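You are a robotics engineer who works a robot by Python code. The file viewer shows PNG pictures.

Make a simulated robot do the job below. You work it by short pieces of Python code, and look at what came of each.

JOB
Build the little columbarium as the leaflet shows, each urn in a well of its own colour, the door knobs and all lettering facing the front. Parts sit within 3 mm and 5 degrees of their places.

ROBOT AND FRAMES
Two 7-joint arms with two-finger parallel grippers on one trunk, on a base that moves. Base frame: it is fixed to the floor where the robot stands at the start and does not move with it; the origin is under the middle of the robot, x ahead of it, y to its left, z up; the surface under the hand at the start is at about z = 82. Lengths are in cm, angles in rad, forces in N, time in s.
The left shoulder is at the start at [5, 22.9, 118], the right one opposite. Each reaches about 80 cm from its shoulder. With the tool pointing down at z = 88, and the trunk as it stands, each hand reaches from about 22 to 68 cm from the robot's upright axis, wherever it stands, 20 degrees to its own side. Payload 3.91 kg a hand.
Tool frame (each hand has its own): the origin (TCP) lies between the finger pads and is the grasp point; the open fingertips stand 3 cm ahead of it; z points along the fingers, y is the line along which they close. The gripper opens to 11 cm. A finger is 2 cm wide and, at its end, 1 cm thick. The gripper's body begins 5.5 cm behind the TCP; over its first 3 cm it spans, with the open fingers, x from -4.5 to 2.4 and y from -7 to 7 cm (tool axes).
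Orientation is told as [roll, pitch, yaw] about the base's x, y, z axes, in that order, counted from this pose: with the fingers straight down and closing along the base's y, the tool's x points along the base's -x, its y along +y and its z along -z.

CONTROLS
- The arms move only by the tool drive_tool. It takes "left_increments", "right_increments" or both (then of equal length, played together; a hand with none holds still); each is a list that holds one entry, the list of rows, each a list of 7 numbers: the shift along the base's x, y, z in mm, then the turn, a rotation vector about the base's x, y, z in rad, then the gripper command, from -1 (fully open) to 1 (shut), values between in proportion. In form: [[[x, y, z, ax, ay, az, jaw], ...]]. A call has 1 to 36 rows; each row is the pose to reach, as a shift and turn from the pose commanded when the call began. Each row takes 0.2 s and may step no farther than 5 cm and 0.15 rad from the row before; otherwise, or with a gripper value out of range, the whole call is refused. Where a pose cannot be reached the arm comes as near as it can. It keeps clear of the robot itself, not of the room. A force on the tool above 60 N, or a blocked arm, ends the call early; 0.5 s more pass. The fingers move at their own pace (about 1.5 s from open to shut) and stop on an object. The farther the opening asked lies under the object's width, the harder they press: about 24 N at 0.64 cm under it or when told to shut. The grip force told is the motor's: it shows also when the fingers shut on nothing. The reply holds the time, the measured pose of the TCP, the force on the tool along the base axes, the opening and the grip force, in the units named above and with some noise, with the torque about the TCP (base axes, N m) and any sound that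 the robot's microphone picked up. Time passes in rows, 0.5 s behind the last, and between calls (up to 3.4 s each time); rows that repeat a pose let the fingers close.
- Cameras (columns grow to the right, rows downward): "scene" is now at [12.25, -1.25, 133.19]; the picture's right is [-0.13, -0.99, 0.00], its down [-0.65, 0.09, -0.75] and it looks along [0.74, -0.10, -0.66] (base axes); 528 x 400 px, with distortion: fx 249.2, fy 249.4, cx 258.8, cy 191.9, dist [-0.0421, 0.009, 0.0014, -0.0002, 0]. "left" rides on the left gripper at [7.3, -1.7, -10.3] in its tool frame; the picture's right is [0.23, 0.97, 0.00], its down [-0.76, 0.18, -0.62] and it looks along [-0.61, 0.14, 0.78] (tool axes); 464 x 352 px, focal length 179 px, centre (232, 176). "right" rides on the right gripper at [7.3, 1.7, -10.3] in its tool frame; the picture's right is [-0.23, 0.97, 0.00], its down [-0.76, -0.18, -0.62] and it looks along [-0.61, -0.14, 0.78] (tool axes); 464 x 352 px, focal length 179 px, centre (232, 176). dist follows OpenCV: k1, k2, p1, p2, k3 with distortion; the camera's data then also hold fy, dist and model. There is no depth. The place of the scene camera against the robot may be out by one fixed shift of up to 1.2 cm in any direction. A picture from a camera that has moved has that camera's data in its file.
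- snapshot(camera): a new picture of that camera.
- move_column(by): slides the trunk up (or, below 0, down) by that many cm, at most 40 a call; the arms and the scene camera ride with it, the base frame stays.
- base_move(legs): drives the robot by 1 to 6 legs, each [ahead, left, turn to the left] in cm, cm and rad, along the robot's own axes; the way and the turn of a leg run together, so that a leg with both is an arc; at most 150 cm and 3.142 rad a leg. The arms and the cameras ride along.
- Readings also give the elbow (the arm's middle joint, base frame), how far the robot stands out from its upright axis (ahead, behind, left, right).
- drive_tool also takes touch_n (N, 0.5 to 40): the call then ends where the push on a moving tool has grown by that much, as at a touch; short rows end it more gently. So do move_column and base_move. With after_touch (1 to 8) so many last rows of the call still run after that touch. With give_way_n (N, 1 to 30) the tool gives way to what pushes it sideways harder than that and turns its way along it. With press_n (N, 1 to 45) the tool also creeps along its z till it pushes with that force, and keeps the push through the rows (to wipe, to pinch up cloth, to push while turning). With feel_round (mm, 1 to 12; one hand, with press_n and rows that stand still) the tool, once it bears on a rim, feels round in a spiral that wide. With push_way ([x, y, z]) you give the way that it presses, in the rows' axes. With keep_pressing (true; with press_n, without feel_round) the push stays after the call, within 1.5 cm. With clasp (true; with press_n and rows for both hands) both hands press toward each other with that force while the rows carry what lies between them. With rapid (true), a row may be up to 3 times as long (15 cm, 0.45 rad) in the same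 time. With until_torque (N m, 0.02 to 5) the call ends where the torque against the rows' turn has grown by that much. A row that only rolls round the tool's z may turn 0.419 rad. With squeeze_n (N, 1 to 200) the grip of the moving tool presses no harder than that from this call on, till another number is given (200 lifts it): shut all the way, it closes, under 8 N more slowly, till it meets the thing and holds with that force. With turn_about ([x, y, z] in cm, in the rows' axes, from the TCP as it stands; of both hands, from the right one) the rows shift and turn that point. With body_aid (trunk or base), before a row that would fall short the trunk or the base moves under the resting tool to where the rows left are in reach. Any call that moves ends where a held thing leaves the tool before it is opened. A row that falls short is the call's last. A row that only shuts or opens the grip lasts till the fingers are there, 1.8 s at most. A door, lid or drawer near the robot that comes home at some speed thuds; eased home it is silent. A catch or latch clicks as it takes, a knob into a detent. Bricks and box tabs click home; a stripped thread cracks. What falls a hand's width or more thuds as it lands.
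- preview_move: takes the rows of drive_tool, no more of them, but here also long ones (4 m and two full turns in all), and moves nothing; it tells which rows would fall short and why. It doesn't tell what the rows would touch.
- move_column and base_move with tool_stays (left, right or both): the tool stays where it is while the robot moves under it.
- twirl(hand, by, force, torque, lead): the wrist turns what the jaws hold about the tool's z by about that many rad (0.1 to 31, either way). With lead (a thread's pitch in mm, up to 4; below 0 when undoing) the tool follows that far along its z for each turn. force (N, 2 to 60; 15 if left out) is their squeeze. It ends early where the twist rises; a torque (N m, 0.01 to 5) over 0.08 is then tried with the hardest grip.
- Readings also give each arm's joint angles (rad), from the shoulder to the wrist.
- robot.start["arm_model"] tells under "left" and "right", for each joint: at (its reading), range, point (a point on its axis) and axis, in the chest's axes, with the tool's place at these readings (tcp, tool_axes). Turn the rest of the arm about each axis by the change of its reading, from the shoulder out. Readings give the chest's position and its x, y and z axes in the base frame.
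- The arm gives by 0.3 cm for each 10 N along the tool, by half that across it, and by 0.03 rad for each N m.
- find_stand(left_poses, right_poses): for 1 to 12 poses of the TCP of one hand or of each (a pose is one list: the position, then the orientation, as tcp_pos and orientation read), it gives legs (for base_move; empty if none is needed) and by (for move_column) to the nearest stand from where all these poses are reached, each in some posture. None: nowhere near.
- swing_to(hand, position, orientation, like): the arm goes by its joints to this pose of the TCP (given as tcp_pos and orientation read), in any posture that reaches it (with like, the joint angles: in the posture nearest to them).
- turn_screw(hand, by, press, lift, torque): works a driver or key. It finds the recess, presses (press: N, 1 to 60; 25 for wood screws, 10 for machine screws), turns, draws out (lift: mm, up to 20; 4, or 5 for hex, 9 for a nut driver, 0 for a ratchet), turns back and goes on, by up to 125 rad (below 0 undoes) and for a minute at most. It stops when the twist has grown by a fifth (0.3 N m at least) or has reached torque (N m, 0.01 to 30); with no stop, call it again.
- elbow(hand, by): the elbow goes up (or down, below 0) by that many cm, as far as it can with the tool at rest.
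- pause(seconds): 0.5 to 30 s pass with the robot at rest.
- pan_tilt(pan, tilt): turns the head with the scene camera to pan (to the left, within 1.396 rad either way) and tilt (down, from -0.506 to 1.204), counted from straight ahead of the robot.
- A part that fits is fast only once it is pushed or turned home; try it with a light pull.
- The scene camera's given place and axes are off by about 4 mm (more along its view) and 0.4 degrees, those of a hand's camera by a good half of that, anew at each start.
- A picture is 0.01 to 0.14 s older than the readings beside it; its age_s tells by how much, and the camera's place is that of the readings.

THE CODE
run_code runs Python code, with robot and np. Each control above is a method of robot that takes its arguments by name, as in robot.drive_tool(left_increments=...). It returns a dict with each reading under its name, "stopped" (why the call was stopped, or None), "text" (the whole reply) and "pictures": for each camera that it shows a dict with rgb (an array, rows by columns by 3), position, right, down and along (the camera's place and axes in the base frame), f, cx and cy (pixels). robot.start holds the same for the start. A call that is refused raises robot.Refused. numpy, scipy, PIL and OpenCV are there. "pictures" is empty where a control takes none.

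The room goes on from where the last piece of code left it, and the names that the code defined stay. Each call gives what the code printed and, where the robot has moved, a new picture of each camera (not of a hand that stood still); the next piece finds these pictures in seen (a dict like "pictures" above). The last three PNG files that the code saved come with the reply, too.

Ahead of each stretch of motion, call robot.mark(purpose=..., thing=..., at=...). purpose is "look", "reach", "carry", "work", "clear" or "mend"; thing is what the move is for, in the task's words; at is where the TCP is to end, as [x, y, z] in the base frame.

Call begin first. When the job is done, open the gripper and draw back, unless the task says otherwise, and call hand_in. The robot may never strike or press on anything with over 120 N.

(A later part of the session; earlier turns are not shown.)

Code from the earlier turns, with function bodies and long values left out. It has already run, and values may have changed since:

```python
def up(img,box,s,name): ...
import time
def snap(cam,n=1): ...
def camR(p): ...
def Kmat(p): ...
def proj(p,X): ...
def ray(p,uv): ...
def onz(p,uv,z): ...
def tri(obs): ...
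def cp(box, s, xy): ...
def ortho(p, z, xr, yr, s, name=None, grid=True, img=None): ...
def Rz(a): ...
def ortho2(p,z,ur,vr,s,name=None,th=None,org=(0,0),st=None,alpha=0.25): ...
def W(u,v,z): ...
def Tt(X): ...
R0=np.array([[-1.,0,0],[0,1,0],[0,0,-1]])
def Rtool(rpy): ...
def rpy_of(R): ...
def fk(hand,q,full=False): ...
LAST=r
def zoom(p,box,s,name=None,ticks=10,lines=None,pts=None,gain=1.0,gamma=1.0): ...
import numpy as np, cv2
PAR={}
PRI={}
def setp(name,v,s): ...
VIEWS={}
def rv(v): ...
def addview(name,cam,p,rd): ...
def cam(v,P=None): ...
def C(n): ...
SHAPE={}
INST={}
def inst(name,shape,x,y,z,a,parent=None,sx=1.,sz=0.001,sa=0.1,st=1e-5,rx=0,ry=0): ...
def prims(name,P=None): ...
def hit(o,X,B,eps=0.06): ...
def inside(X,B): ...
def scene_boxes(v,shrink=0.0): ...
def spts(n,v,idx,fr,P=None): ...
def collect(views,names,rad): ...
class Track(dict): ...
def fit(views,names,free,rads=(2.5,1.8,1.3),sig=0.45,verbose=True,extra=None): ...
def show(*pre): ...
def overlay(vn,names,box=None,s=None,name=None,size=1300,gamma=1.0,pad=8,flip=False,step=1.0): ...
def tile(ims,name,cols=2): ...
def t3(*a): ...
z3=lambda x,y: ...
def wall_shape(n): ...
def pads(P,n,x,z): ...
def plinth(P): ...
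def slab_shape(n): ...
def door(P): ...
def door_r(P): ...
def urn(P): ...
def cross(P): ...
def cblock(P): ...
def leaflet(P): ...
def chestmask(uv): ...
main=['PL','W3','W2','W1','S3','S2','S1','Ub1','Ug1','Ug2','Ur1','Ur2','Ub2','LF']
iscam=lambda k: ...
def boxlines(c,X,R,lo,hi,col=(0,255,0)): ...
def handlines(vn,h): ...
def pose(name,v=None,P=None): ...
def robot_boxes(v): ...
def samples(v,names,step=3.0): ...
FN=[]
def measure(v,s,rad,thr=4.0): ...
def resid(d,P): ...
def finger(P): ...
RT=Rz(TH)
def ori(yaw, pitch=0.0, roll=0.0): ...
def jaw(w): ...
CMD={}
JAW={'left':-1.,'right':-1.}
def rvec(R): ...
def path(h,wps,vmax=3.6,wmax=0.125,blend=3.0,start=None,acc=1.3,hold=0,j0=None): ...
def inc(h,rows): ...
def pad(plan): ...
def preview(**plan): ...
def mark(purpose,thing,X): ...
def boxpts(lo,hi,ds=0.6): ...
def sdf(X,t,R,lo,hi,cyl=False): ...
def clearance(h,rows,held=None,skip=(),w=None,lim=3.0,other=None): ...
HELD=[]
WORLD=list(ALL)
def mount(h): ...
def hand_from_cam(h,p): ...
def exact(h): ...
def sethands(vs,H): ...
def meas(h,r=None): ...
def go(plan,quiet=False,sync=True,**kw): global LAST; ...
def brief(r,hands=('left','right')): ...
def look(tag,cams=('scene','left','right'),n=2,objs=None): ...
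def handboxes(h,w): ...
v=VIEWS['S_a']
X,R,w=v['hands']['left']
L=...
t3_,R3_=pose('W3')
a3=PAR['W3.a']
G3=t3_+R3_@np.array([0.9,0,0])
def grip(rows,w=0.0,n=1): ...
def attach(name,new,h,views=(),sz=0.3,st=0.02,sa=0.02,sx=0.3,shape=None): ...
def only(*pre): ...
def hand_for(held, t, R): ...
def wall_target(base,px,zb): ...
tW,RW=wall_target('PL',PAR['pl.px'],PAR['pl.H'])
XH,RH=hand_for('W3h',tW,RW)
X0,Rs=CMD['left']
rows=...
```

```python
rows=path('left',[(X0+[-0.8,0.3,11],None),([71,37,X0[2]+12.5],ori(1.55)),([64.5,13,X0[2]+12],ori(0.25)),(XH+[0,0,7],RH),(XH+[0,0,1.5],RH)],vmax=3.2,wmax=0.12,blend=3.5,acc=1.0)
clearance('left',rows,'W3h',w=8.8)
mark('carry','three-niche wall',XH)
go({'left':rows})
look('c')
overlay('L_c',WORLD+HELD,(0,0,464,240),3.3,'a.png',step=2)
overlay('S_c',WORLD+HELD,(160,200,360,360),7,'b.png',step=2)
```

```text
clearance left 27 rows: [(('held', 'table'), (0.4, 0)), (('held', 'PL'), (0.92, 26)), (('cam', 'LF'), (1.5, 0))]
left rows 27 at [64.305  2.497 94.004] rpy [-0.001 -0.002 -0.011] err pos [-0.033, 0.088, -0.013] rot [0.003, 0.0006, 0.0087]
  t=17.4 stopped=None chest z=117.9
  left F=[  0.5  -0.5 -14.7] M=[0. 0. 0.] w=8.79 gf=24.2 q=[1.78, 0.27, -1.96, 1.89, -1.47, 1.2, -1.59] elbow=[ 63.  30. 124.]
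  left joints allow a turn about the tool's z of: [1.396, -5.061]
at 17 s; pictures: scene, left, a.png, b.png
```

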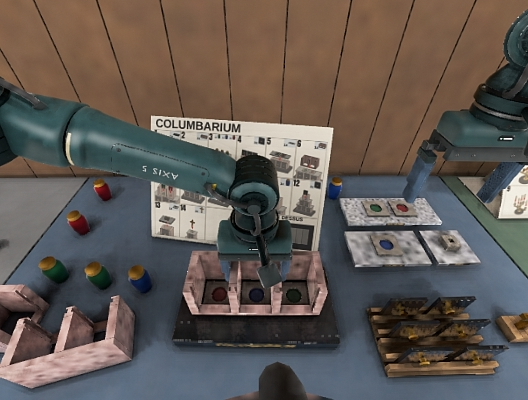

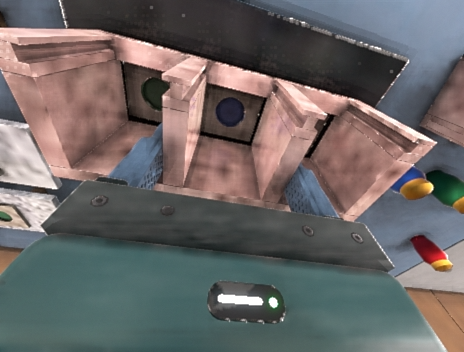

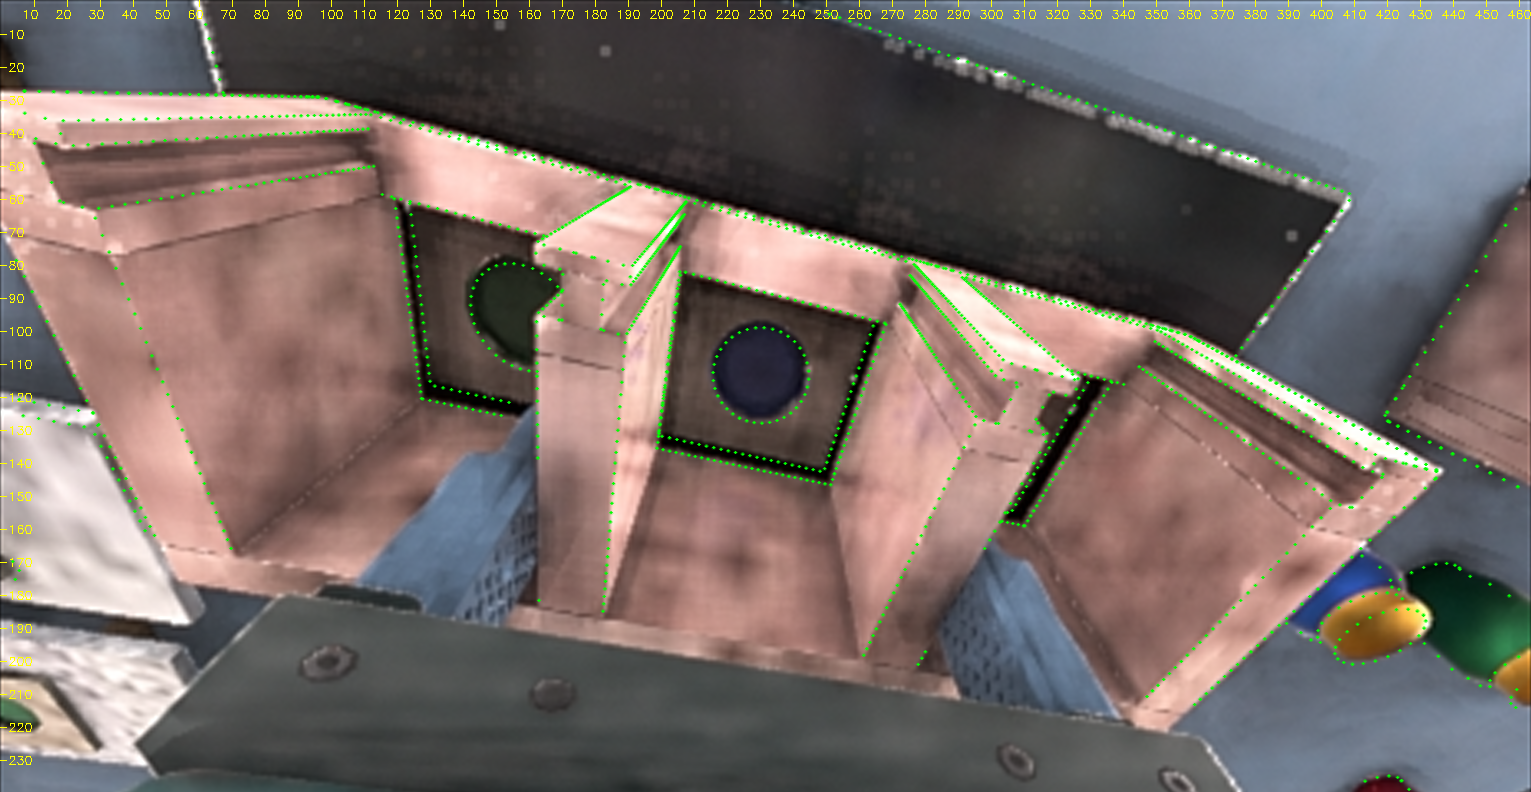

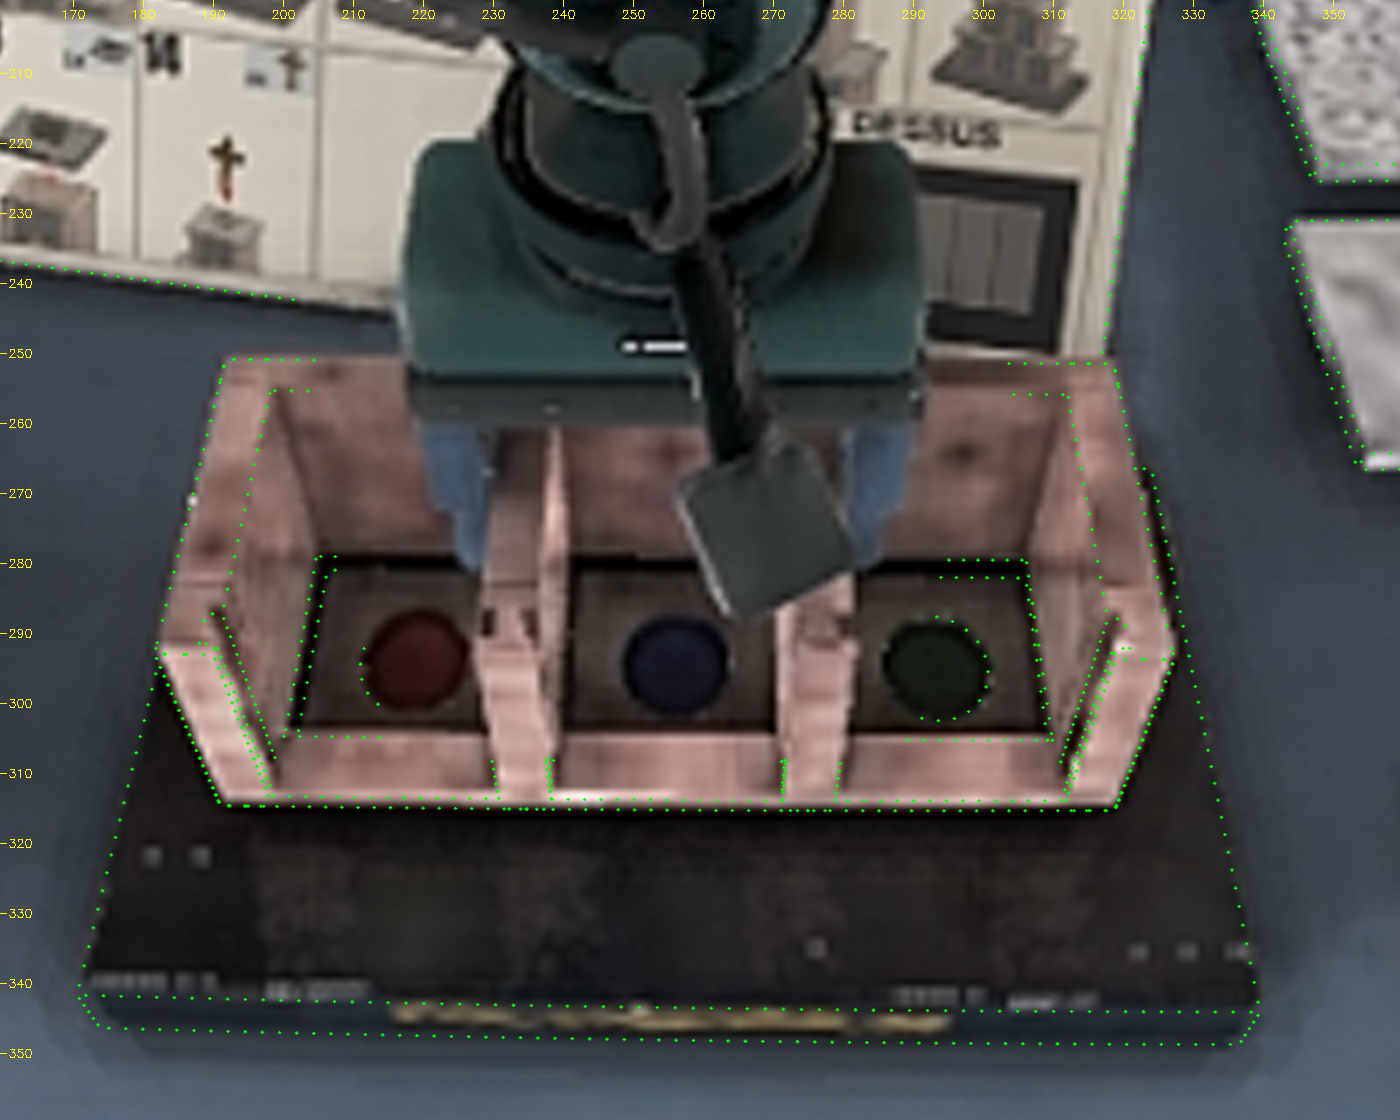

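```python
for vn in VIEWS: 
    if 'LF' in VIEWS[vn]['objs'] and VIEWS[vn]['cam']!='scene': VIEWS[vn]['objs']['LF']=0
INST['W3i']=dict(INST['W3h'])
for k in('x','y','z','a','rx','ry'): PAR['W3i.'+k]=PAR['W3h.'+k];PRI['W3i.'+k]=PRI['W3h.'+k]
HELD[:]=['W3i']
for vn in('L_c','S_c','R_c'): VIEWS[vn]['objs'].pop('W3h');VIEWS[vn]['objs']['W3i']=1.0
t=time.time()
VN=['S0','L0','R0','S2','S3','L2','R2','L_a','L_b','L_c','S_c']
fit(VN,main+FN+['W3h','W3i'],lambda k:True,rads=(2,1.4));print(time.time()-t)
show('scene','left','right','table','w','pad','pl','PL','W3h','W3i','L_c','S_c')
tW,RW=wall_target('PL',PAR['pl.px'],PAR['pl.H']);XH,RH=hand_for('W3i',tW,RW);print('target',XH,rpy_of(RH),'now',CMD['left'][0],rpy_of(CMD['left'][1]))
overlay('L_c',['PL','W3i'],(110,50,340,165),6.5,'a.png',step=2,gamma=0.6)
zoom(C('L_c'),(110,50,340,165),6.5,'b.png',gamma=0.5)
```

```text
n 13871 median |r| 0.19 px
19.64947772026062
scene r0=0.0005(0.0005) p0=-0.478(0.197) r1=0.0013(0.0004) p1=0.113(0.120) r2=0.0001(0.0004) p2=0.302(0.139) s0=0.358(0.123) s1=0.124(0.197) s2=0.417(0.143) bias=0.0636(0.0236)
left r0=0.0030(0.0004) p0=0.153(0.014) r1=-0.0042(0.0004) p1=0.105(0.032) r2=-0.0025(0.0004) p2=0.128(0.040) bias=0.483(0.029)
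right r0=-0.0039(0.0006) p0=0.143(0.022) r1=-0.0027(0.0006) p1=-0.0143(0.0370) r2=0.0017(0.0005) p2=-0.0258(0.0436) bias=0.151(0.050)
table z=82.051(0.049)
w p=7.398(0.004) td=1.372(0.004) te=1.371(0.004) D=8.155(0.006) tb=0.958(0.008) H=8.441(0.010) sd=1.583(0.006) sh=0.706(0.017) lip=0.269(0.003) gw=0.732(0.004) gd=0.384(0.006)
pad w=5.921(0.013) d=5.491(0.020) h=0.600(0.014) r=1.551(0.006) wx=-0.0097(0.0119)
pl L=29.843(0.021) D=15.440(0.014) H=2.639(0.020) px=0.876(0.012)
PL x=62.803(0.011) y=2.381(0.008) a=-0.0203(0.0005)
W3h x=-0.905(0.012) y=0.0103(0.0087) z=-7.965(0.052) a=-0.0029(0.0005) rx=0.0024(0.0008) ry=0.0035(0.0009)
W3i x=-0.866(0.010) y=0.0139(0.0066) z=-7.889(0.050) a=0.0003(0.0004) rx=0.0021(0.0006) ry=0.0039(0.0008)
L_c dr0=0.0007(0.0005) dp0=-0.0081(0.0152) dr1=0.0004(0.0004) dp1=0.0490(0.0164) dr2=-0.0002(0.0004) dp2=0.0055(0.0162)
S_c dr0=-0.0002(0.0004) dp0=0.0075(0.0204) dr1=0.0004(0.0004) dp1=0.0282(0.0224) dr2=-0.0006(0.0003) dp2=-0.0067(0.0191)
target [64.201  2.355 92.582] [-0.002 -0.004 -0.021] now [64.305  2.497 94.004] [-0.001 -0.002 -0.011]
at 17 s; pictures: a.png, b.png
```

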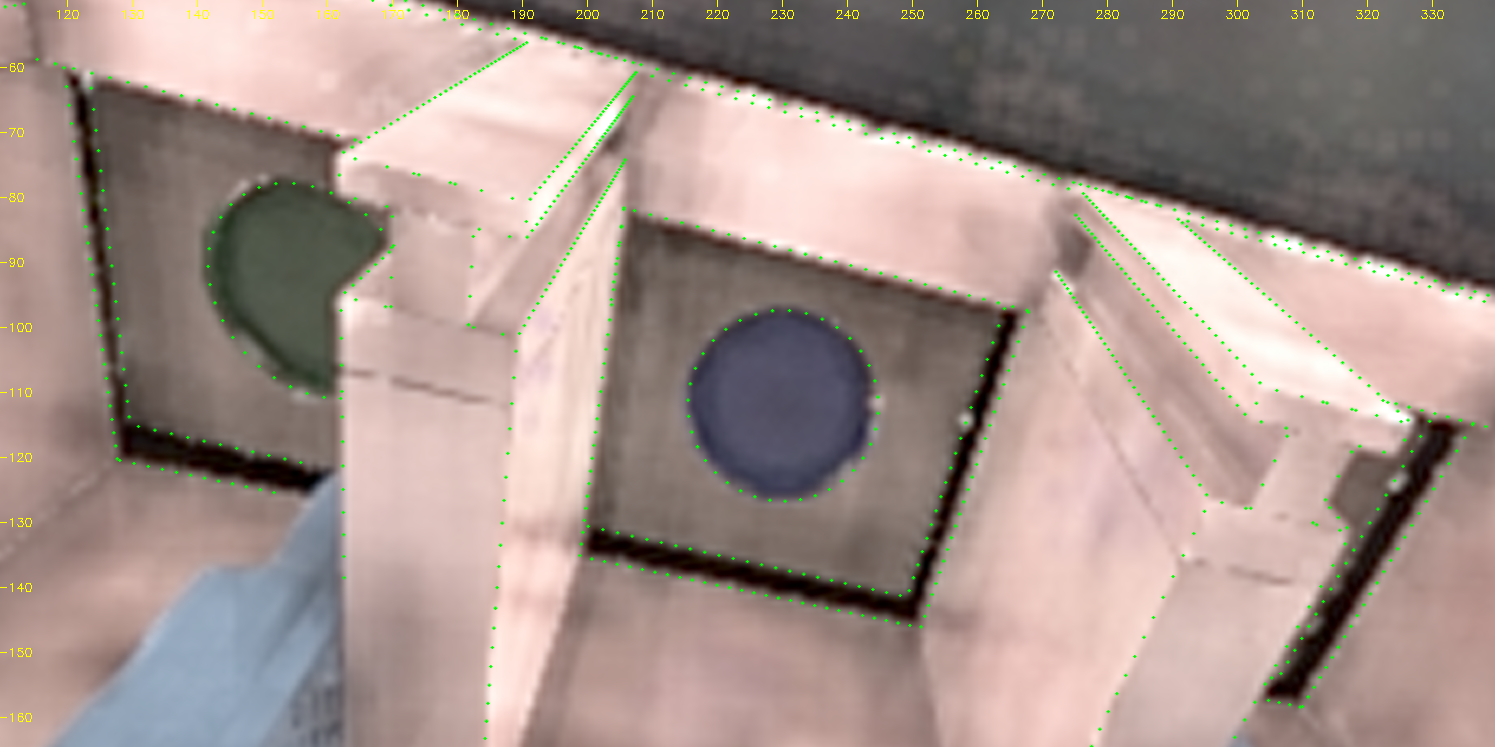

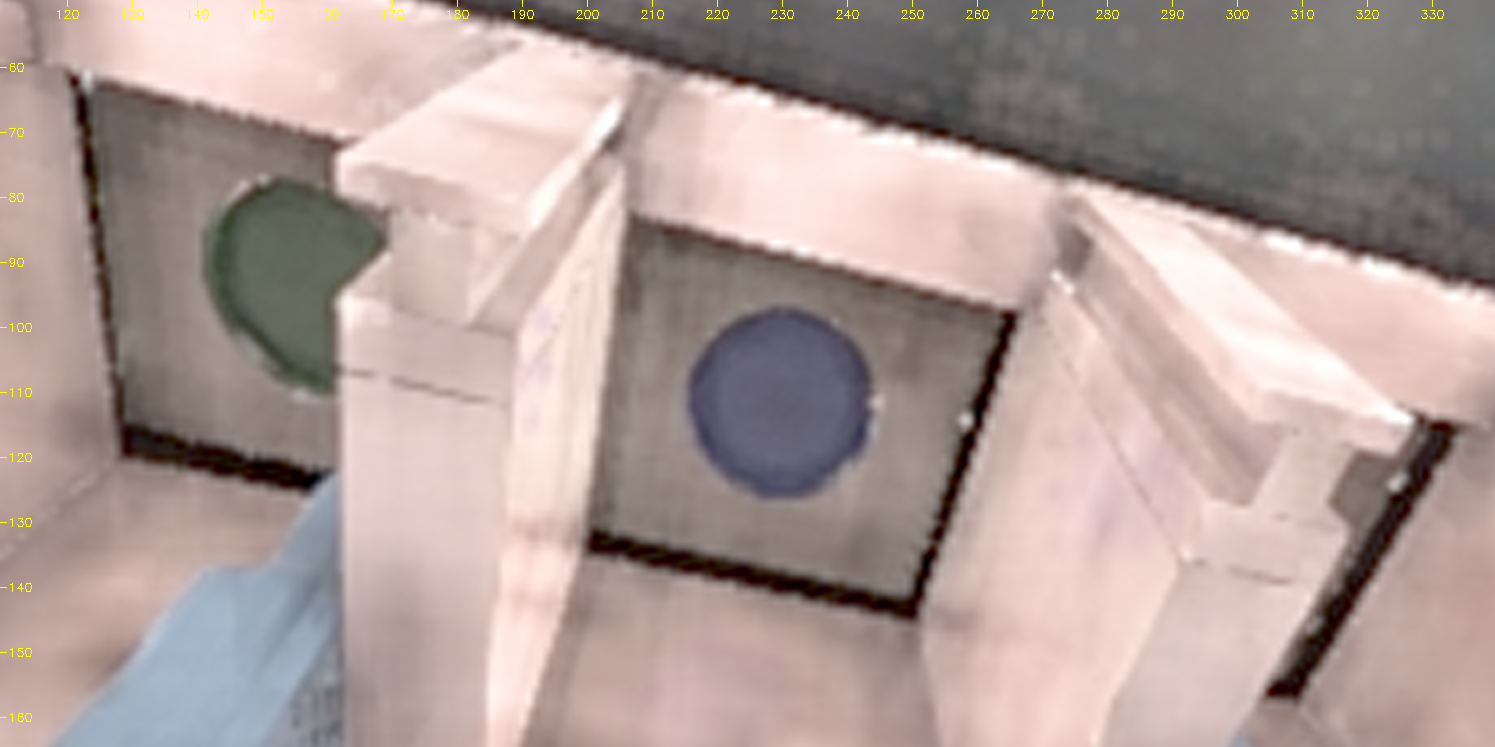

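```python
def lin(h,X,R,n,hold=0,w=None,start=None):
    X0,Rs=start or CMD[h];j=JAW[h] if w is None else jaw(w);d=rvec(R@Rs.T)
    return [(X0+(X-X0)*(i+1)/n,rv(d*(i+1)/n)@Rs,j) for i in range(n)]+[(np.array(X,float),R,j)]*hold
mark('carry','three-niche wall',XH)
go({'left':lin('left',XH+[0,0,0.8],RH,3)},touch_n=6)
look('d',('left',))
fit(['L_d'],['PL','W3i'],only('L_d','W3i'),rads=(2,1.4));show('L_d','W3i')
zoom(C('L_d'),(110,50,340,165),6.5,'b.png',gamma=0.5)
XH,RH=hand_for('W3i',tW,RW);print(XH,rpy_of(RH))
```

```text
left rows 3 at [64.319  2.586 93.584] rpy [ 0.001 -0.007 -0.028] err pos [0.118, 0.231, 0.202] rot [0.0033, -0.0032, -0.0073]
  t=18.4 stopped=None chest z=117.9
  left F=[  0.1   0.1 -14.4] M=[ 0.02 -0.06  0.02] w=8.79 gf=24.0 q=[1.78, 0.26, -1.96, 1.89, -1.49, 1.19, -1.59] elbow=[ 62.  30. 123.]
  left joints allow a turn about the tool's z of: [1.396, -5.061]
n 1053 median |r| 0.17 px
L_d dr0=-0.0005(0.0006) dp0=-0.0696(0.0135) dr1=0.0001(0.0005) dp1=-0.0809(0.0127) dr2=0.0009(0.0005) dp2=0.0354(0.0120)
W3i x=-0.952(0.006) y=-0.0706(0.0079) z=-8.001(0.013) a=0.0014(0.0005) rx=0.0010(0.0007) ry=0.0045(0.0007)
[64.284  2.429 92.695] [-0.001 -0.005 -0.022]
at 18 s; pictures: scene, left, b.png
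```

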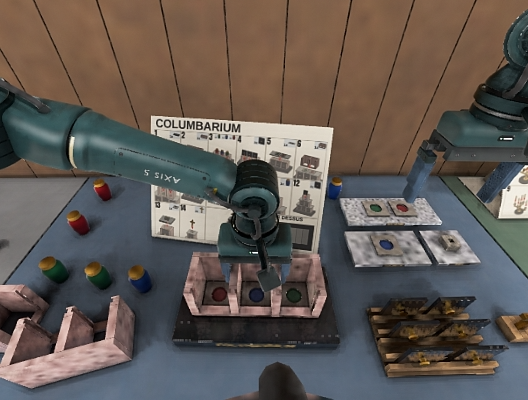

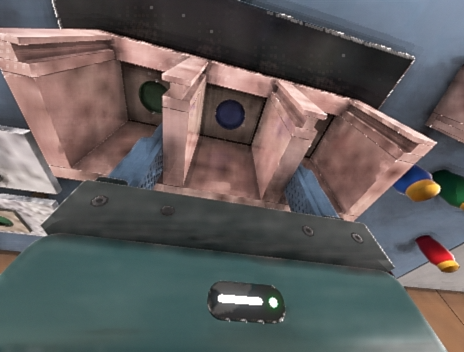

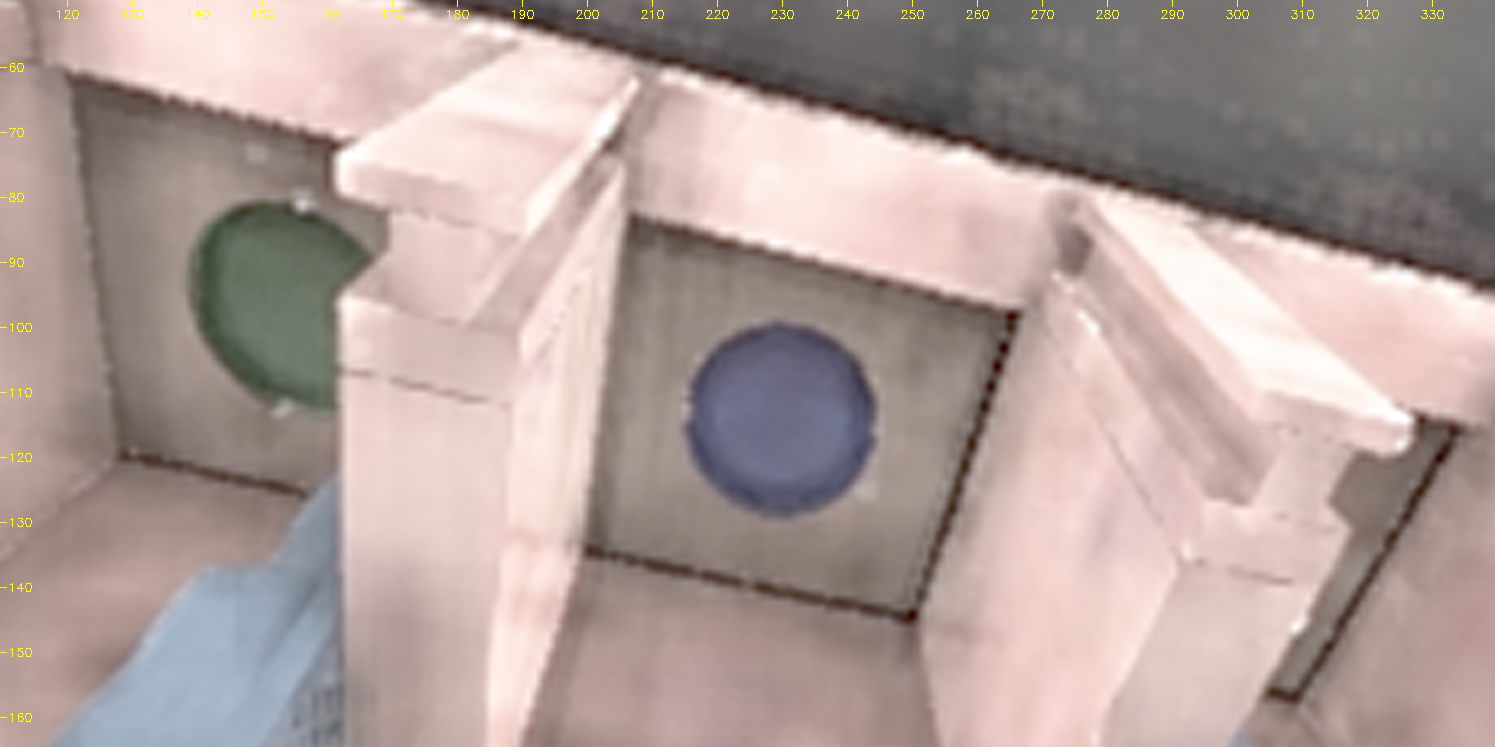

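```python
def handpose(v,h,P=None):
    P=P or PAR;X,R,w=v['hands'][h];E=v.get('ep',{}).get(h)
    if E is None: return X,R,w
    return X+np.array([P[f'{E}.dp{i}'] for i in range(3)]),rv([P[f'{E}.dr{i}'] for i in range(3)])@R,w
MOUNT={h:mount(h) for h in('left','right')}
def cam(v,P=None):
    P=P or PAR;c=v['cam'];n=v['name']
    if c=='scene':
        R=rv([P[f'{c}.r{i}']+P[f'{n}.dr{i}'] for i in range(3)])@v['R']
        pos=v['pos']+np.array([P[f'{c}.p{i}']+P[f'{n}.dp{i}'] for i in range(3)])@v['R']+v['chest'][1]@np.array([P[f'scene.s{i}'] for i in range(3)])
    else:
        X,Rh,_=handpose(v,c,P);m,Rm=MOUNT[c];Rc=Rm@Rh.T
        R=rv([P[f'{c}.r{i}'] for i in range(3)])@Rc;pos=X+Rh@m+np.array([P[f'{c}.p{i}'] for i in range(3)])@Rc
    d=dict(position=pos,right=R[0],down=R[1],along=R[2],f=v['f'],fy=v['fy'],cx=v['cx'],cy=v['cy'],rgb=v['rgb'],avg=v['img'])
    if v['dist'] is not None: d['dist']=v['dist']
    return d
def pose(name,v=None,P=None):
    P=P or PAR;I=INST[name];par=I['parent']
    if isinstance(par,tuple):
        X,R,w=handpose(v,par[0],P);s=par[1];return X+R[:,1]*s*w/2,R@np.diag([s,s,1.])
    t=np.array([P[name+'.x'],P[name+'.y'],P[name+'.z']]);R=Rz(P[name+'.a'])@rv([P[name+'.rx'],P[name+'.ry'],0])
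    if par=='table': return t+[0,0,P['table.z']],R
    if par in('left','right'):
        X,Rh,_=handpose(v,par,P);Rh=Rh@R0;return X+Rh@t,Rh@R
    if par is None: return t,R
    tp,Rp=pose(par,v,P);return tp+Rp@t,Rp@R
def epoch(E,sp=0.12,sr=0.003):
    for i in range(3): setp(f'{E}.dp{i}',0,sp);setp(f'{E}.dr{i}',0,sr)
eps={'S0':('hl0','hr0'),'S1':('hl0','hr0'),'L0':('hl0','hr0'),'R0':('hl0','hr0'),'S2':('hl2','hr2'),'S3':('hl2','hr2'),'L2':('hl2','hr2'),'R2':('hl2','hr2'),
 'S_a':('hla','hra'),'L_a':('hla','hra'),'L_b':('hlb','hrb'),'S_c':('hlc','hrc'),'L_c':('hlc','hrc'),'R_c':('hlc','hrc'),'L_d':('hld','hrd')}
for vn,(a,b) in eps.items():
    VIEWS[vn]['ep']={'left':a,'right':b};epoch(a);epoch(b)
    if VIEWS[vn]['cam']=='scene':
        for i in range(3): setp(f'{vn}.dp{i}',0,0.08);setp(f'{vn}.dr{i}',0,0.001)
for k in('x','y','z','a','rx','ry'): PAR['W3i.'+k]=PAR['W3h.'+k]
VN=['S0','S1','L0','R0','S2','S3','L2','R2','S_a','L_a','L_b','L_c','S_c','R_c','L_d']
fit(VN,main+FN+['W3h','W3i'],lambda k:True,rads=(2.5,2,1.4))
show('scene','left','right','table','fg','w','pad','pl','PL','W3h','W3i','hl0','hl2','hla','hlb','hlc','hld','hr0','hr2','hrc','S0','S1','S2','S3','S_a','S_c')
for vn,cm in(('L2',(74.62,11.47,115.67)),('L_a',(84.995,37.874,98.47)),('L_b',(85.016,38.05,89.911)),('L_c',(64.468,2.466,93.947)),('L_d',(64.364,2.324,93.325))):
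    X,R,_=handpose(VIEWS[vn],'left');print(vn,X,rpy_of(R),'vis-cmd',X-cm)
print('reading now',Tt(LAST['left_tcp_pos']),rpy_of(RT.T@Rtool(LAST['left_orientation'])))
```

```text
n 19551 median |r| 0.17 px
scene r0=0.0005(0.0005) p0=-0.248(0.243) r1=-0.0015(0.0007) p1=0.0626(0.1849) r2=-0.0001(0.0007) p2=0.116(0.217) s0=0.462(0.202) s1=0.444(0.246) s2=0.281(0.217) bias=0.119(0.019)
left r0=0.0017(0.0010) p0=0.196(0.012) r1=-0.0020(0.0008) p1=0.118(0.032) r2=-0.0045(0.0006) p2=0.0891(0.0408) bias=0.548(0.026)
right r0=-0.0011(0.0012) p0=0.219(0.018) r1=0.0017(0.0011) p1=-0.0641(0.0339) r2=0.0005(0.0007) p2=-0.0163(0.0412) bias=0.236(0.037)
table z=82.034(0.066)
fg a0=0.0681(0.0073) a1=0.986(0.010) b0=0.980(0.004) zt=3.006(0.046) zs=0.145(0.048) c0=0.200(0.300) c1=1.454(0.009) b1=0.984(0.004)
w p=7.392(0.009) td=1.369(0.004) te=1.368(0.004) D=8.155(0.010) tb=0.954(0.007) H=8.432(0.012) sd=1.581(0.006) sh=0.682(0.015) lip=0.268(0.002) gw=0.733(0.003) gd=0.384(0.005)
pad w=5.899(0.013) d=5.487(0.018) h=0.616(0.012) r=1.558(0.005) wx=0.0105(0.0098)
pl L=29.845(0.036) D=15.370(0.021) H=2.698(0.018) px=0.837(0.011)
PL x=62.818(0.040) y=2.335(0.039) a=-0.0222(0.0009)
W3h x=-0.966(0.011) y=0.0293(0.0066) z=-7.863(0.049) a=-0.0042(0.0007) rx=0.0026(0.0008) ry=0.0056(0.0011)
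W3i x=-0.963(0.011) y=0.0215(0.0062) z=-7.875(0.049) a=-0.0022(0.0007) rx=0.0011(0.0007) ry=0.0054(0.0011)
hl0 dp0=-0.0047(0.0533) dr0=0.0014(0.0009) dp1=0.0383(0.0490) dr1=-0.0012(0.0012) dp2=0.0285(0.0453) dr2=0.0012(0.0009)
hl2 dp0=0.0415(0.0474) dr0=-0.0026(0.0008) dp1=-0.0443(0.0428) dr1=-0.0012(0.0013) dp2=0.0527(0.0419) dr2=0.0021(0.0009)
hla dp0=0.0170(0.0557) dr0=0.0001(0.0012) dp1=-0.132(0.059) dr1=0.0000(0.0008) dp2=-0.124(0.043) dr2=0.0003(0.0010)
hlb dp0=0.101(0.063) dr0=0.0011(0.0016) dp1=0.0054(0.0616) dr1=-0.0029(0.0015) dp2=-0.111(0.058) dr2=0.0010(0.0013)
hlc dp0=0.159(0.040) dr0=-0.0009(0.0008) dp1=-0.0247(0.0393) dr1=0.0021(0.0013) dp2=0.0039(0.0417) dr2=0.0009(0.0009)
hld dp0=0.0628(0.0402) dr0=-0.0015(0.0008) dp1=-0.130(0.040) dr1=0.0011(0.0014) dp2=-0.201(0.042) dr2=0.0035(0.0010)
hr0 dp0=-0.189(0.055) dr0=-0.0002(0.0011) dp1=0.0560(0.0522) dr1=0.0007(0.0014) dp2=0.0938(0.0475) dr2=-0.0000(0.0011)
hr2 dp0=-0.154(0.048) dr0=0.0002(0.0011) dp1=0.0446(0.0514) dr1=-0.0005(0.0013) dp2=0.152(0.044) dr2=0.0010(0.0011)
hrc dp0=-0.100(0.048) dr0=0.0005(0.0011) dp1=0.129(0.052) dr1=0.0008(0.0014) dp2=0.0503(0.0441) dr2=0.0008(0.0011)
S0 dr0=0.0002(0.0006) dp0=0.0319(0.0451) dr1=-0.0007(0.0005) dp1=-0.0367(0.0490) dr2=-0.0003(0.0005) dp2=0.0328(0.0451)
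S1 dr0=-0.0004(0.0006) dp0=0.0769(0.0416) dr1=-0.0002(0.0005) dp1=-0.0198(0.0546) dr2=-0.0003(0.0005) dp2=-0.0291(0.0485) x=74.815(0.062) y=-43.273(0.072) z=3.472(0.045) a=0.0020(0.0027)
S2 dr0=0.0002(0.0005) dp0=-0.0396(0.0372) dr1=0.0002(0.0005) dp1=0.0121(0.0523) dr2=0.0005(0.0004) dp2=-0.0534(0.0468) x=74.810(0.049) y=-28.041(0.052) z=3.505(0.027) a=-0.0017(0.0014)
S3 dr0=-0.0003(0.0005) dp0=-0.0333(0.0374) dr1=0.0002(0.0005) dp1=0.0320(0.0432) dr2=0.0000(0.0004) dp2=0.0128(0.0381) x=86.840(0.059) y=-33.535(0.059) z=3.493(0.032) a=-0.0003(0.0013)
S_a dr0=0.0000(0.0006) dp0=-0.0359(0.0389) dr1=0.0002(0.0005) dp1=0.0144(0.0443) dr2=0.0001(0.0004) dp2=0.0127(0.0382)
S_c dr0=0.0003(0.0006) dp0=-0.0175(0.0391) dr1=0.0004(0.0005) dp1=0.0025(0.0451) dr2=0.0000(0.0004) dp2=0.0273(0.0385)
L2 [ 74.593  11.473 115.698] [-0.001 -0.001 -0.004] vis-cmd [-0.027  0.003  0.028]
L_a [85.034 37.817 98.435] [-0.002  0.004  1.601] vis-cmd [ 0.039 -0.057 -0.035]
L_b [84.987 37.999 89.869] [-0.002 -0.004  1.605] vis-cmd [-0.029 -0.051 -0.042]
L_c [64.464  2.473 94.008] [-0.002 -0.    -0.01 ] vis-cmd [-0.004  0.007  0.061]
L_d [64.382  2.457 93.383] [-0.    -0.006 -0.024] vis-cmd [0.018 0.133 0.058]
reading now [64.514  2.338 93.42 ] [ 0.    -0.007 -0.025]
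at 18 s; pictures: none, as the robot has not moved
```

```python
def reading(h):
    X1,R1=exact(h);X2,R2=Tt(LAST[h+'_tcp_pos']),RT.T@Rtool(LAST[h+'_orientation'])
    return (X1+X2)/2,rv(rvec(R2@R1.T)/2)@R1
def go(plan,quiet=False,**kw):
    global LAST
    plan=pad(plan);r=robot.drive_tool(**{h+'_increments':inc(h,rows) for h,rows in plan.items()},**kw);LAST=r
    for h,rows in plan.items():
        X,R=reading(h);JAW[h]=rows[-1][2]
        lost=bool(r['stopped']) or any(k in kw for k in('press_n','give_way_n'))
        CMD[h]=(X,R) if lost else rows[-1][:2];LOST[h]=lost
        if not quiet: print(h,'rows',len(rows),'reads',X,'rpy',rpy_of(R),'minus last row',np.round(X-rows[-1][0],3).tolist(),np.round(rvec(R@rows[-1][1].T),4).tolist())
    if not quiet: brief(r,list(plan))
    return r
LOST={'left':False,'right':False}
def look(tag,cams=('scene','left','right'),n=2,objs=None):
    out=[];H={}
    for h in('left','right'):
        X,R=reading(h);Xc,Rc=CMD[h]
        if np.linalg.norm(X-Xc)<0.45: X=(X+Xc)/2;R=rv(rvec(Rc@R.T)*0.35)@R
        H[h]=(X,R);epoch('h'+h[0]+tag,0.1,0.003)
    for c in cams:
        p,_=snap(c,n);nm=c[0].upper()+'_'+tag;v=addview(nm,c,p,LAST);v['objs']={k:1.0 for k in (objs or WORLD+HELD)+FN};out.append(nm);v['ep']={'left':'hl'+tag,'right':'hr'+tag}
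        if c=='scene':
            v['mask']=lambda uv:(uv[:,1]>358)&(np.abs(uv[:,0]-280)<60)
            for i in range(3): setp(f'{nm}.dp{i}',0,0.06);setp(f'{nm}.dr{i}',0,0.0008)
        elif 'LF' in v['objs']: v['objs']['LF']=0
    sethands(out,H)
    return out
CMD['left']=(np.array([64.364,2.324,93.325]),Rtool([-0.001,-0.006,-0.024]))
CMD['right']=handpose(VIEWS['R_c'],'right')[:2]
tW,RW=wall_target('PL',PAR['pl.px'],PAR['pl.H']);XH,RH=hand_for('W3i',tW,RW);print(XH,rpy_of(RH))
A=np.array([XH[0],XH[1]-0.08,93.33])
rows=lin('left',A,RH,1,hold=1);rows+=lin('left',XH+[0,-0.03,-0.3],RH,6,start=(A,RH))
mark('carry','three-niche wall',XH)
go({'left':rows},touch_n=8)
look('e',('left','scene'))
fit(['L_e'],['PL','W3i'],only('hle'),rads=(2,1.4));print(pose('W3i',VIEWS['L_e'])[0],tW,handpose(VIEWS['L_e'],'left')[0])
zoom(C('L_e'),(110,50,340,165),6.5,'b.png',gamma=0.6)
```

```text
[64.261  2.292 92.612] [-0.001 -0.005 -0.02 ]
left rows 8 reads [64.262  2.276 92.881] rpy [ 0.    -0.006 -0.021] minus last row [0.001, 0.013, 0.569] [0.0012, -0.0004, -0.0014]
  t=20.4 stopped=stopped in row 8 (left hand): the force on the tool changed by as much as was asked; the commanded pose now lies on the row's line, as far along as the tool got chest z=118.1
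  left F=[  0.6   0.  -14.3] M=[-0.01 -0.01 -0.04] w=8.79 gf=23.9 q=[1.76, 0.25, -1.97, 1.88, -1.5, 1.18, -1.58] elbow=[ 62.  30. 123.]
  left joints allow a turn about the tool's z of: [1.396, -5.061] | stopped in row 8 (left hand): the force on the tool changed by as much as was asked; the commanded pose now lies on the row's line, as far along as the tool got
n 1016 median |r| 0.26 px
[63.321  2.293 84.949] [63.341  2.323 84.732] [64.25   2.244 92.827]
at 20 s; pictures: scene, left, b.png
```

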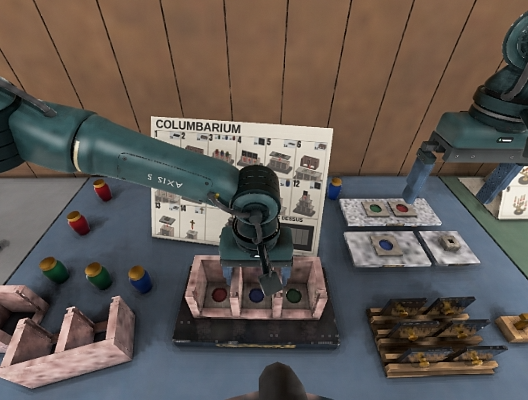

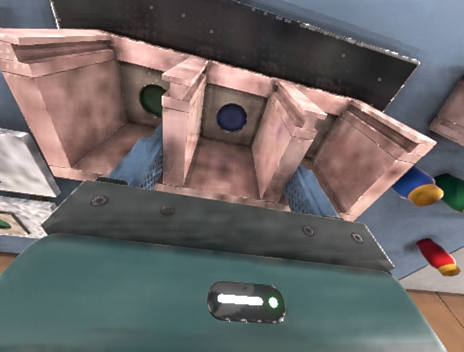

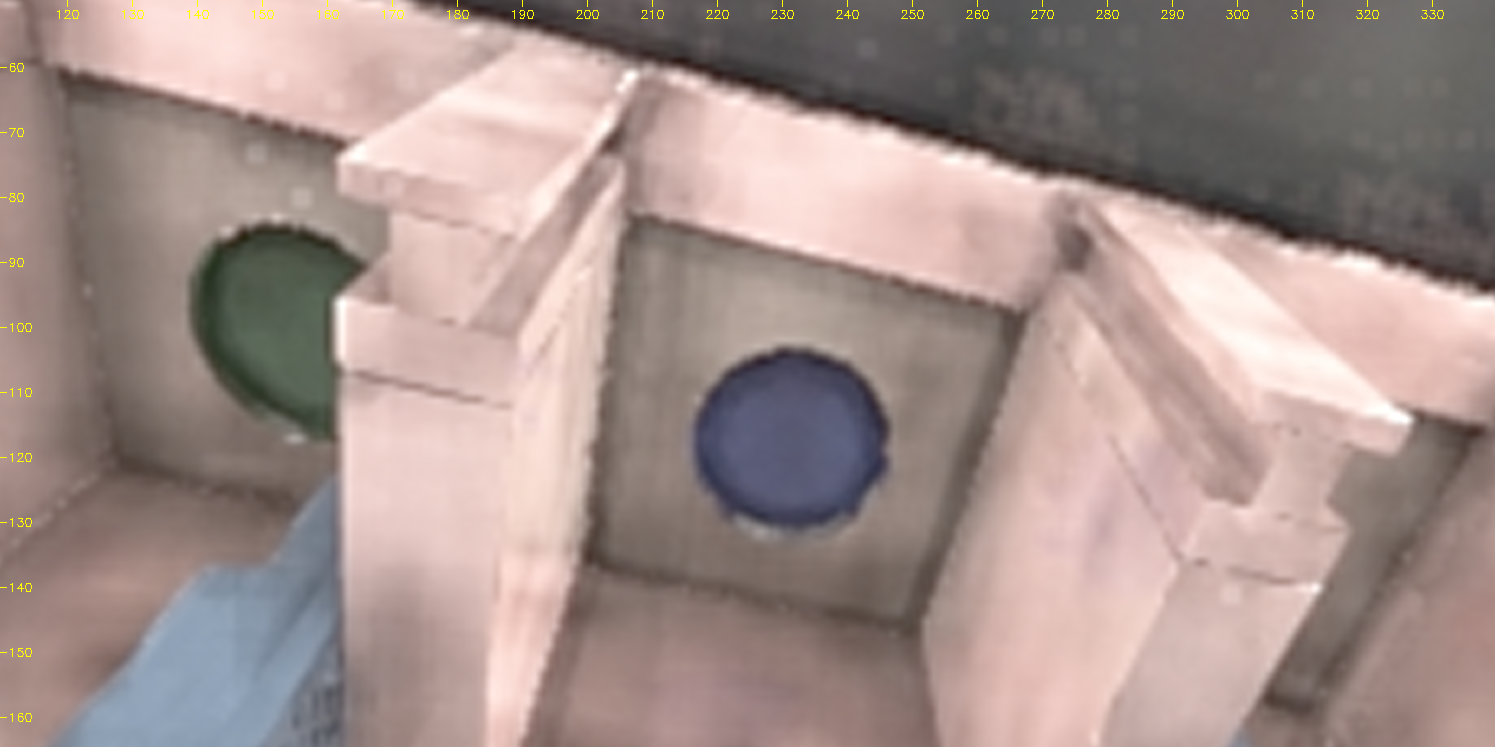

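```python
CMD['left']=(np.array([64.261,2.262,92.83]),RH)
rows=lin('left',CMD['left'][0]+[0,0,-0.45],RH,3)
rows=grip(rows,10.2,1)
mark('clear','three-niche wall',rows[-1][0])
go({'left':rows})
HELD[:]=[]
inst('W3p','w3',PAR['pl.px']-0.313,0,PAR['pl.H'],0,'PL',sx=0.1,sz=0.2,sa=0.01,st=0.005);WORLD.append('W3p')
look('f',('left','scene'))
fit(['L_f','S_f'],['PL','W3p']+FN,only('hlf','W3p','S_f'),rads=(2,1.4));show('W3p','hlf');print(handpose(VIEWS['L_f'],'left')[0],CMD['left'][0])
overlay('L_f',WORLD,(0,0,464,240),3.3,'a.png',step=2)
print(onz(C('R2'),[(295,173),(307.5,101)],82),onz(C('L_a'),[(283,37),(223,0)],82),onz(C('L_b'),[(310,36),(255,0)],82))
print(pose('LF')[0]+np.array([[0,21.1,0],[0,-21.1,0],[0,21.1,30.2],[0,-21.1,30.2]])@pose('LF')[1].T)
```

```text
left rows 4 reads [64.278  2.246 92.458] rpy [-0.    -0.007 -0.022] minus last row [0.017, -0.016, 0.078] [0.0008, -0.0014, -0.0022]
  t=22.3 stopped=None chest z=118.1
  left F=[-0.3  0.4  0.6] M=[0.02 0.02 0.01] w=10.19 gf=0.0 q=[1.75, 0.25, -1.98, 1.88, -1.51, 1.17, -1.58] elbow=[ 63.  30. 123.]
  left joints allow a turn about the tool's z of: [1.396, -4.887]
n 1661 median |r| 0.22 px
W3p x=0.482(0.006) y=-0.0525(0.0081) z=2.926(0.013) a=0.0024(0.0007) rx=-0.0004(0.0011) ry=0.0029(0.0018)
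hlf dp0=-0.0449(0.0148) dr0=-0.0001(0.0009) dp1=0.0190(0.0118) dr1=0.0017(0.0018) dp2=-0.0282(0.0133) dr2=0.0022(0.0007)
[64.224  2.273 92.391] [64.261  2.262 92.38 ]
[[ 93.154 -15.04   82.   ]
 [ 74.332 -12.113  82.   ]] [[80.736 29.383 82.   ]
 [88.297 28.138 82.   ]] [[80.587 29.419 82.   ]
 [85.527 28.613 82.   ]]
[[ 81.226  29.582  82.034]
 [ 74.645 -12.101  82.034]
 [ 96.097  27.234 108.214]
 [ 89.516 -14.449 108.214]]
at 22 s; pictures: scene, left, a.png
```

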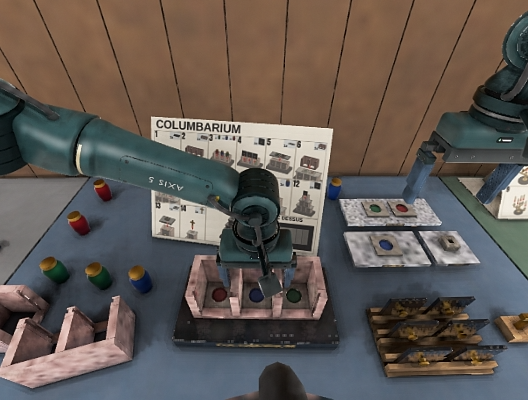

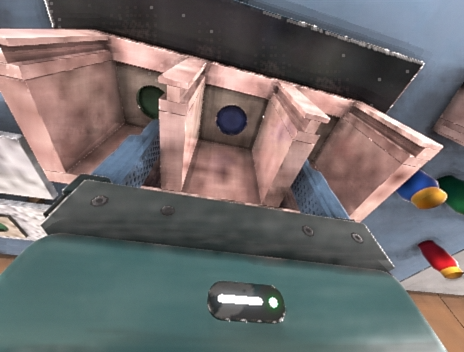

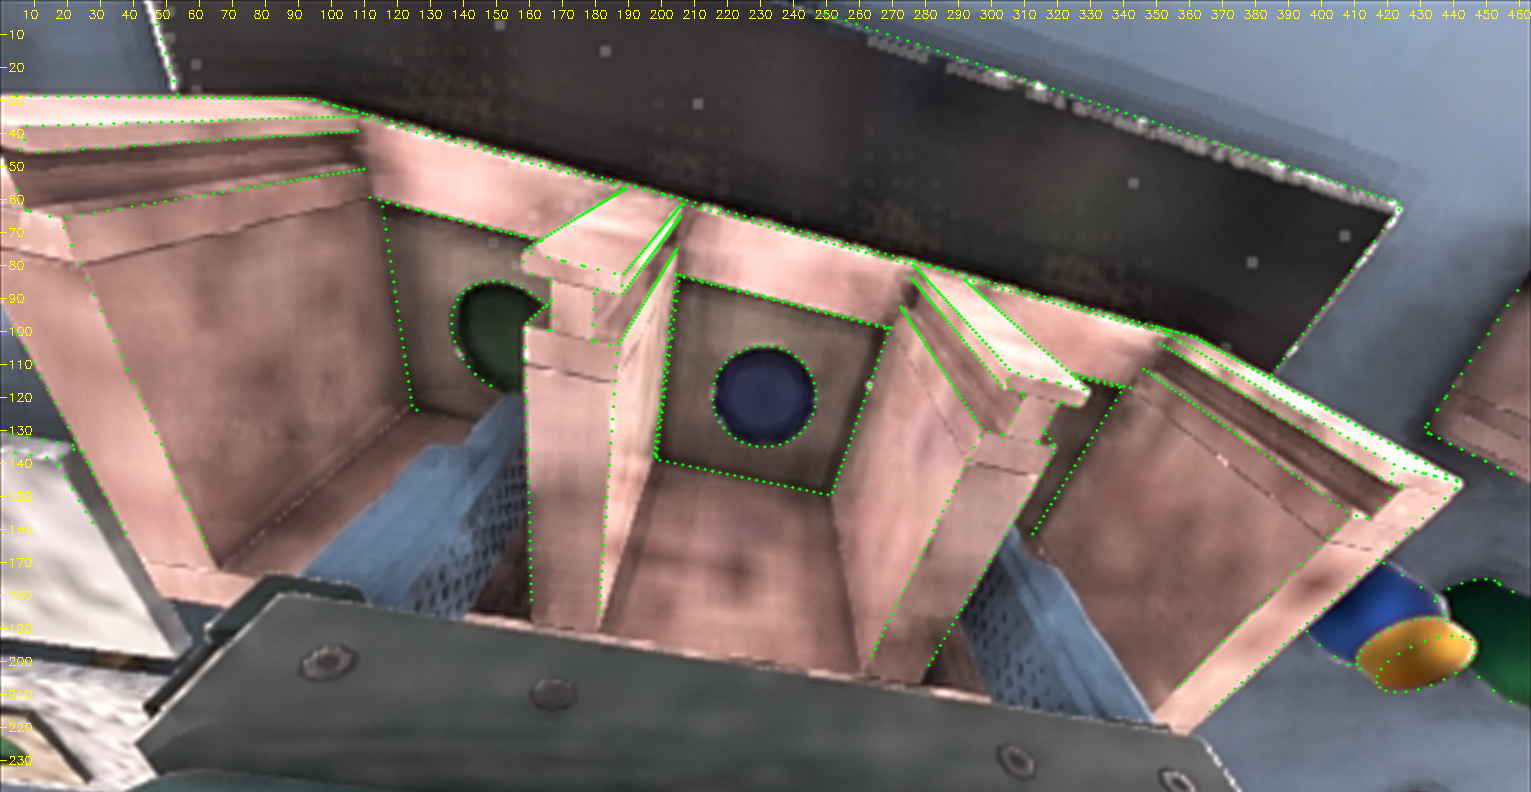

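```python
setp('pl.c',0.25,0.15);setp('pl.H',2.93,0.3);setp('pad.h',0.42,0.2)
def plinth(P):
    D,L,H,c=P['pl.D']/2,P['pl.L']/2,P['pl.H'],P['pl.c']
    return [('box',(-D,-L,0),(D,L,H-c)),('occ',(-D+c,-L+c,H-c-.1),(D-c,L-c,H)),('rect',(-D+c,-L+c,H),(D-c,L-c,H))]+pads(P,3,P['pl.px'],H)
SHAPE['plinth']=plinth
tile([zoom(C('L_f'),(330,20,440,110),7,gamma=.7),zoom(C('L_c'),(330,20,440,110),7,gamma=.7),zoom(C('R_c'),(290,20,400,110),7,gamma=.7),zoom(C('S_f'),(165,290,240,355),10,gamma=.7)],'a.png')
ims=[]
for vn in('L_c','L_f','S_f','R_c'):
    ims.append(ortho(C(vn),84.96,(54,60),(-13,18),48,grid=False,img=(255*(C(vn)['avg']/255)**0.5).astype(np.uint8)))
tile(ims,'b.png',1)
zoom(C('S_f'),(175,245,335,330),9,'c.png',gamma=.7)
```

```text
at 22 s; pictures: a.png, b.png, c.png
```

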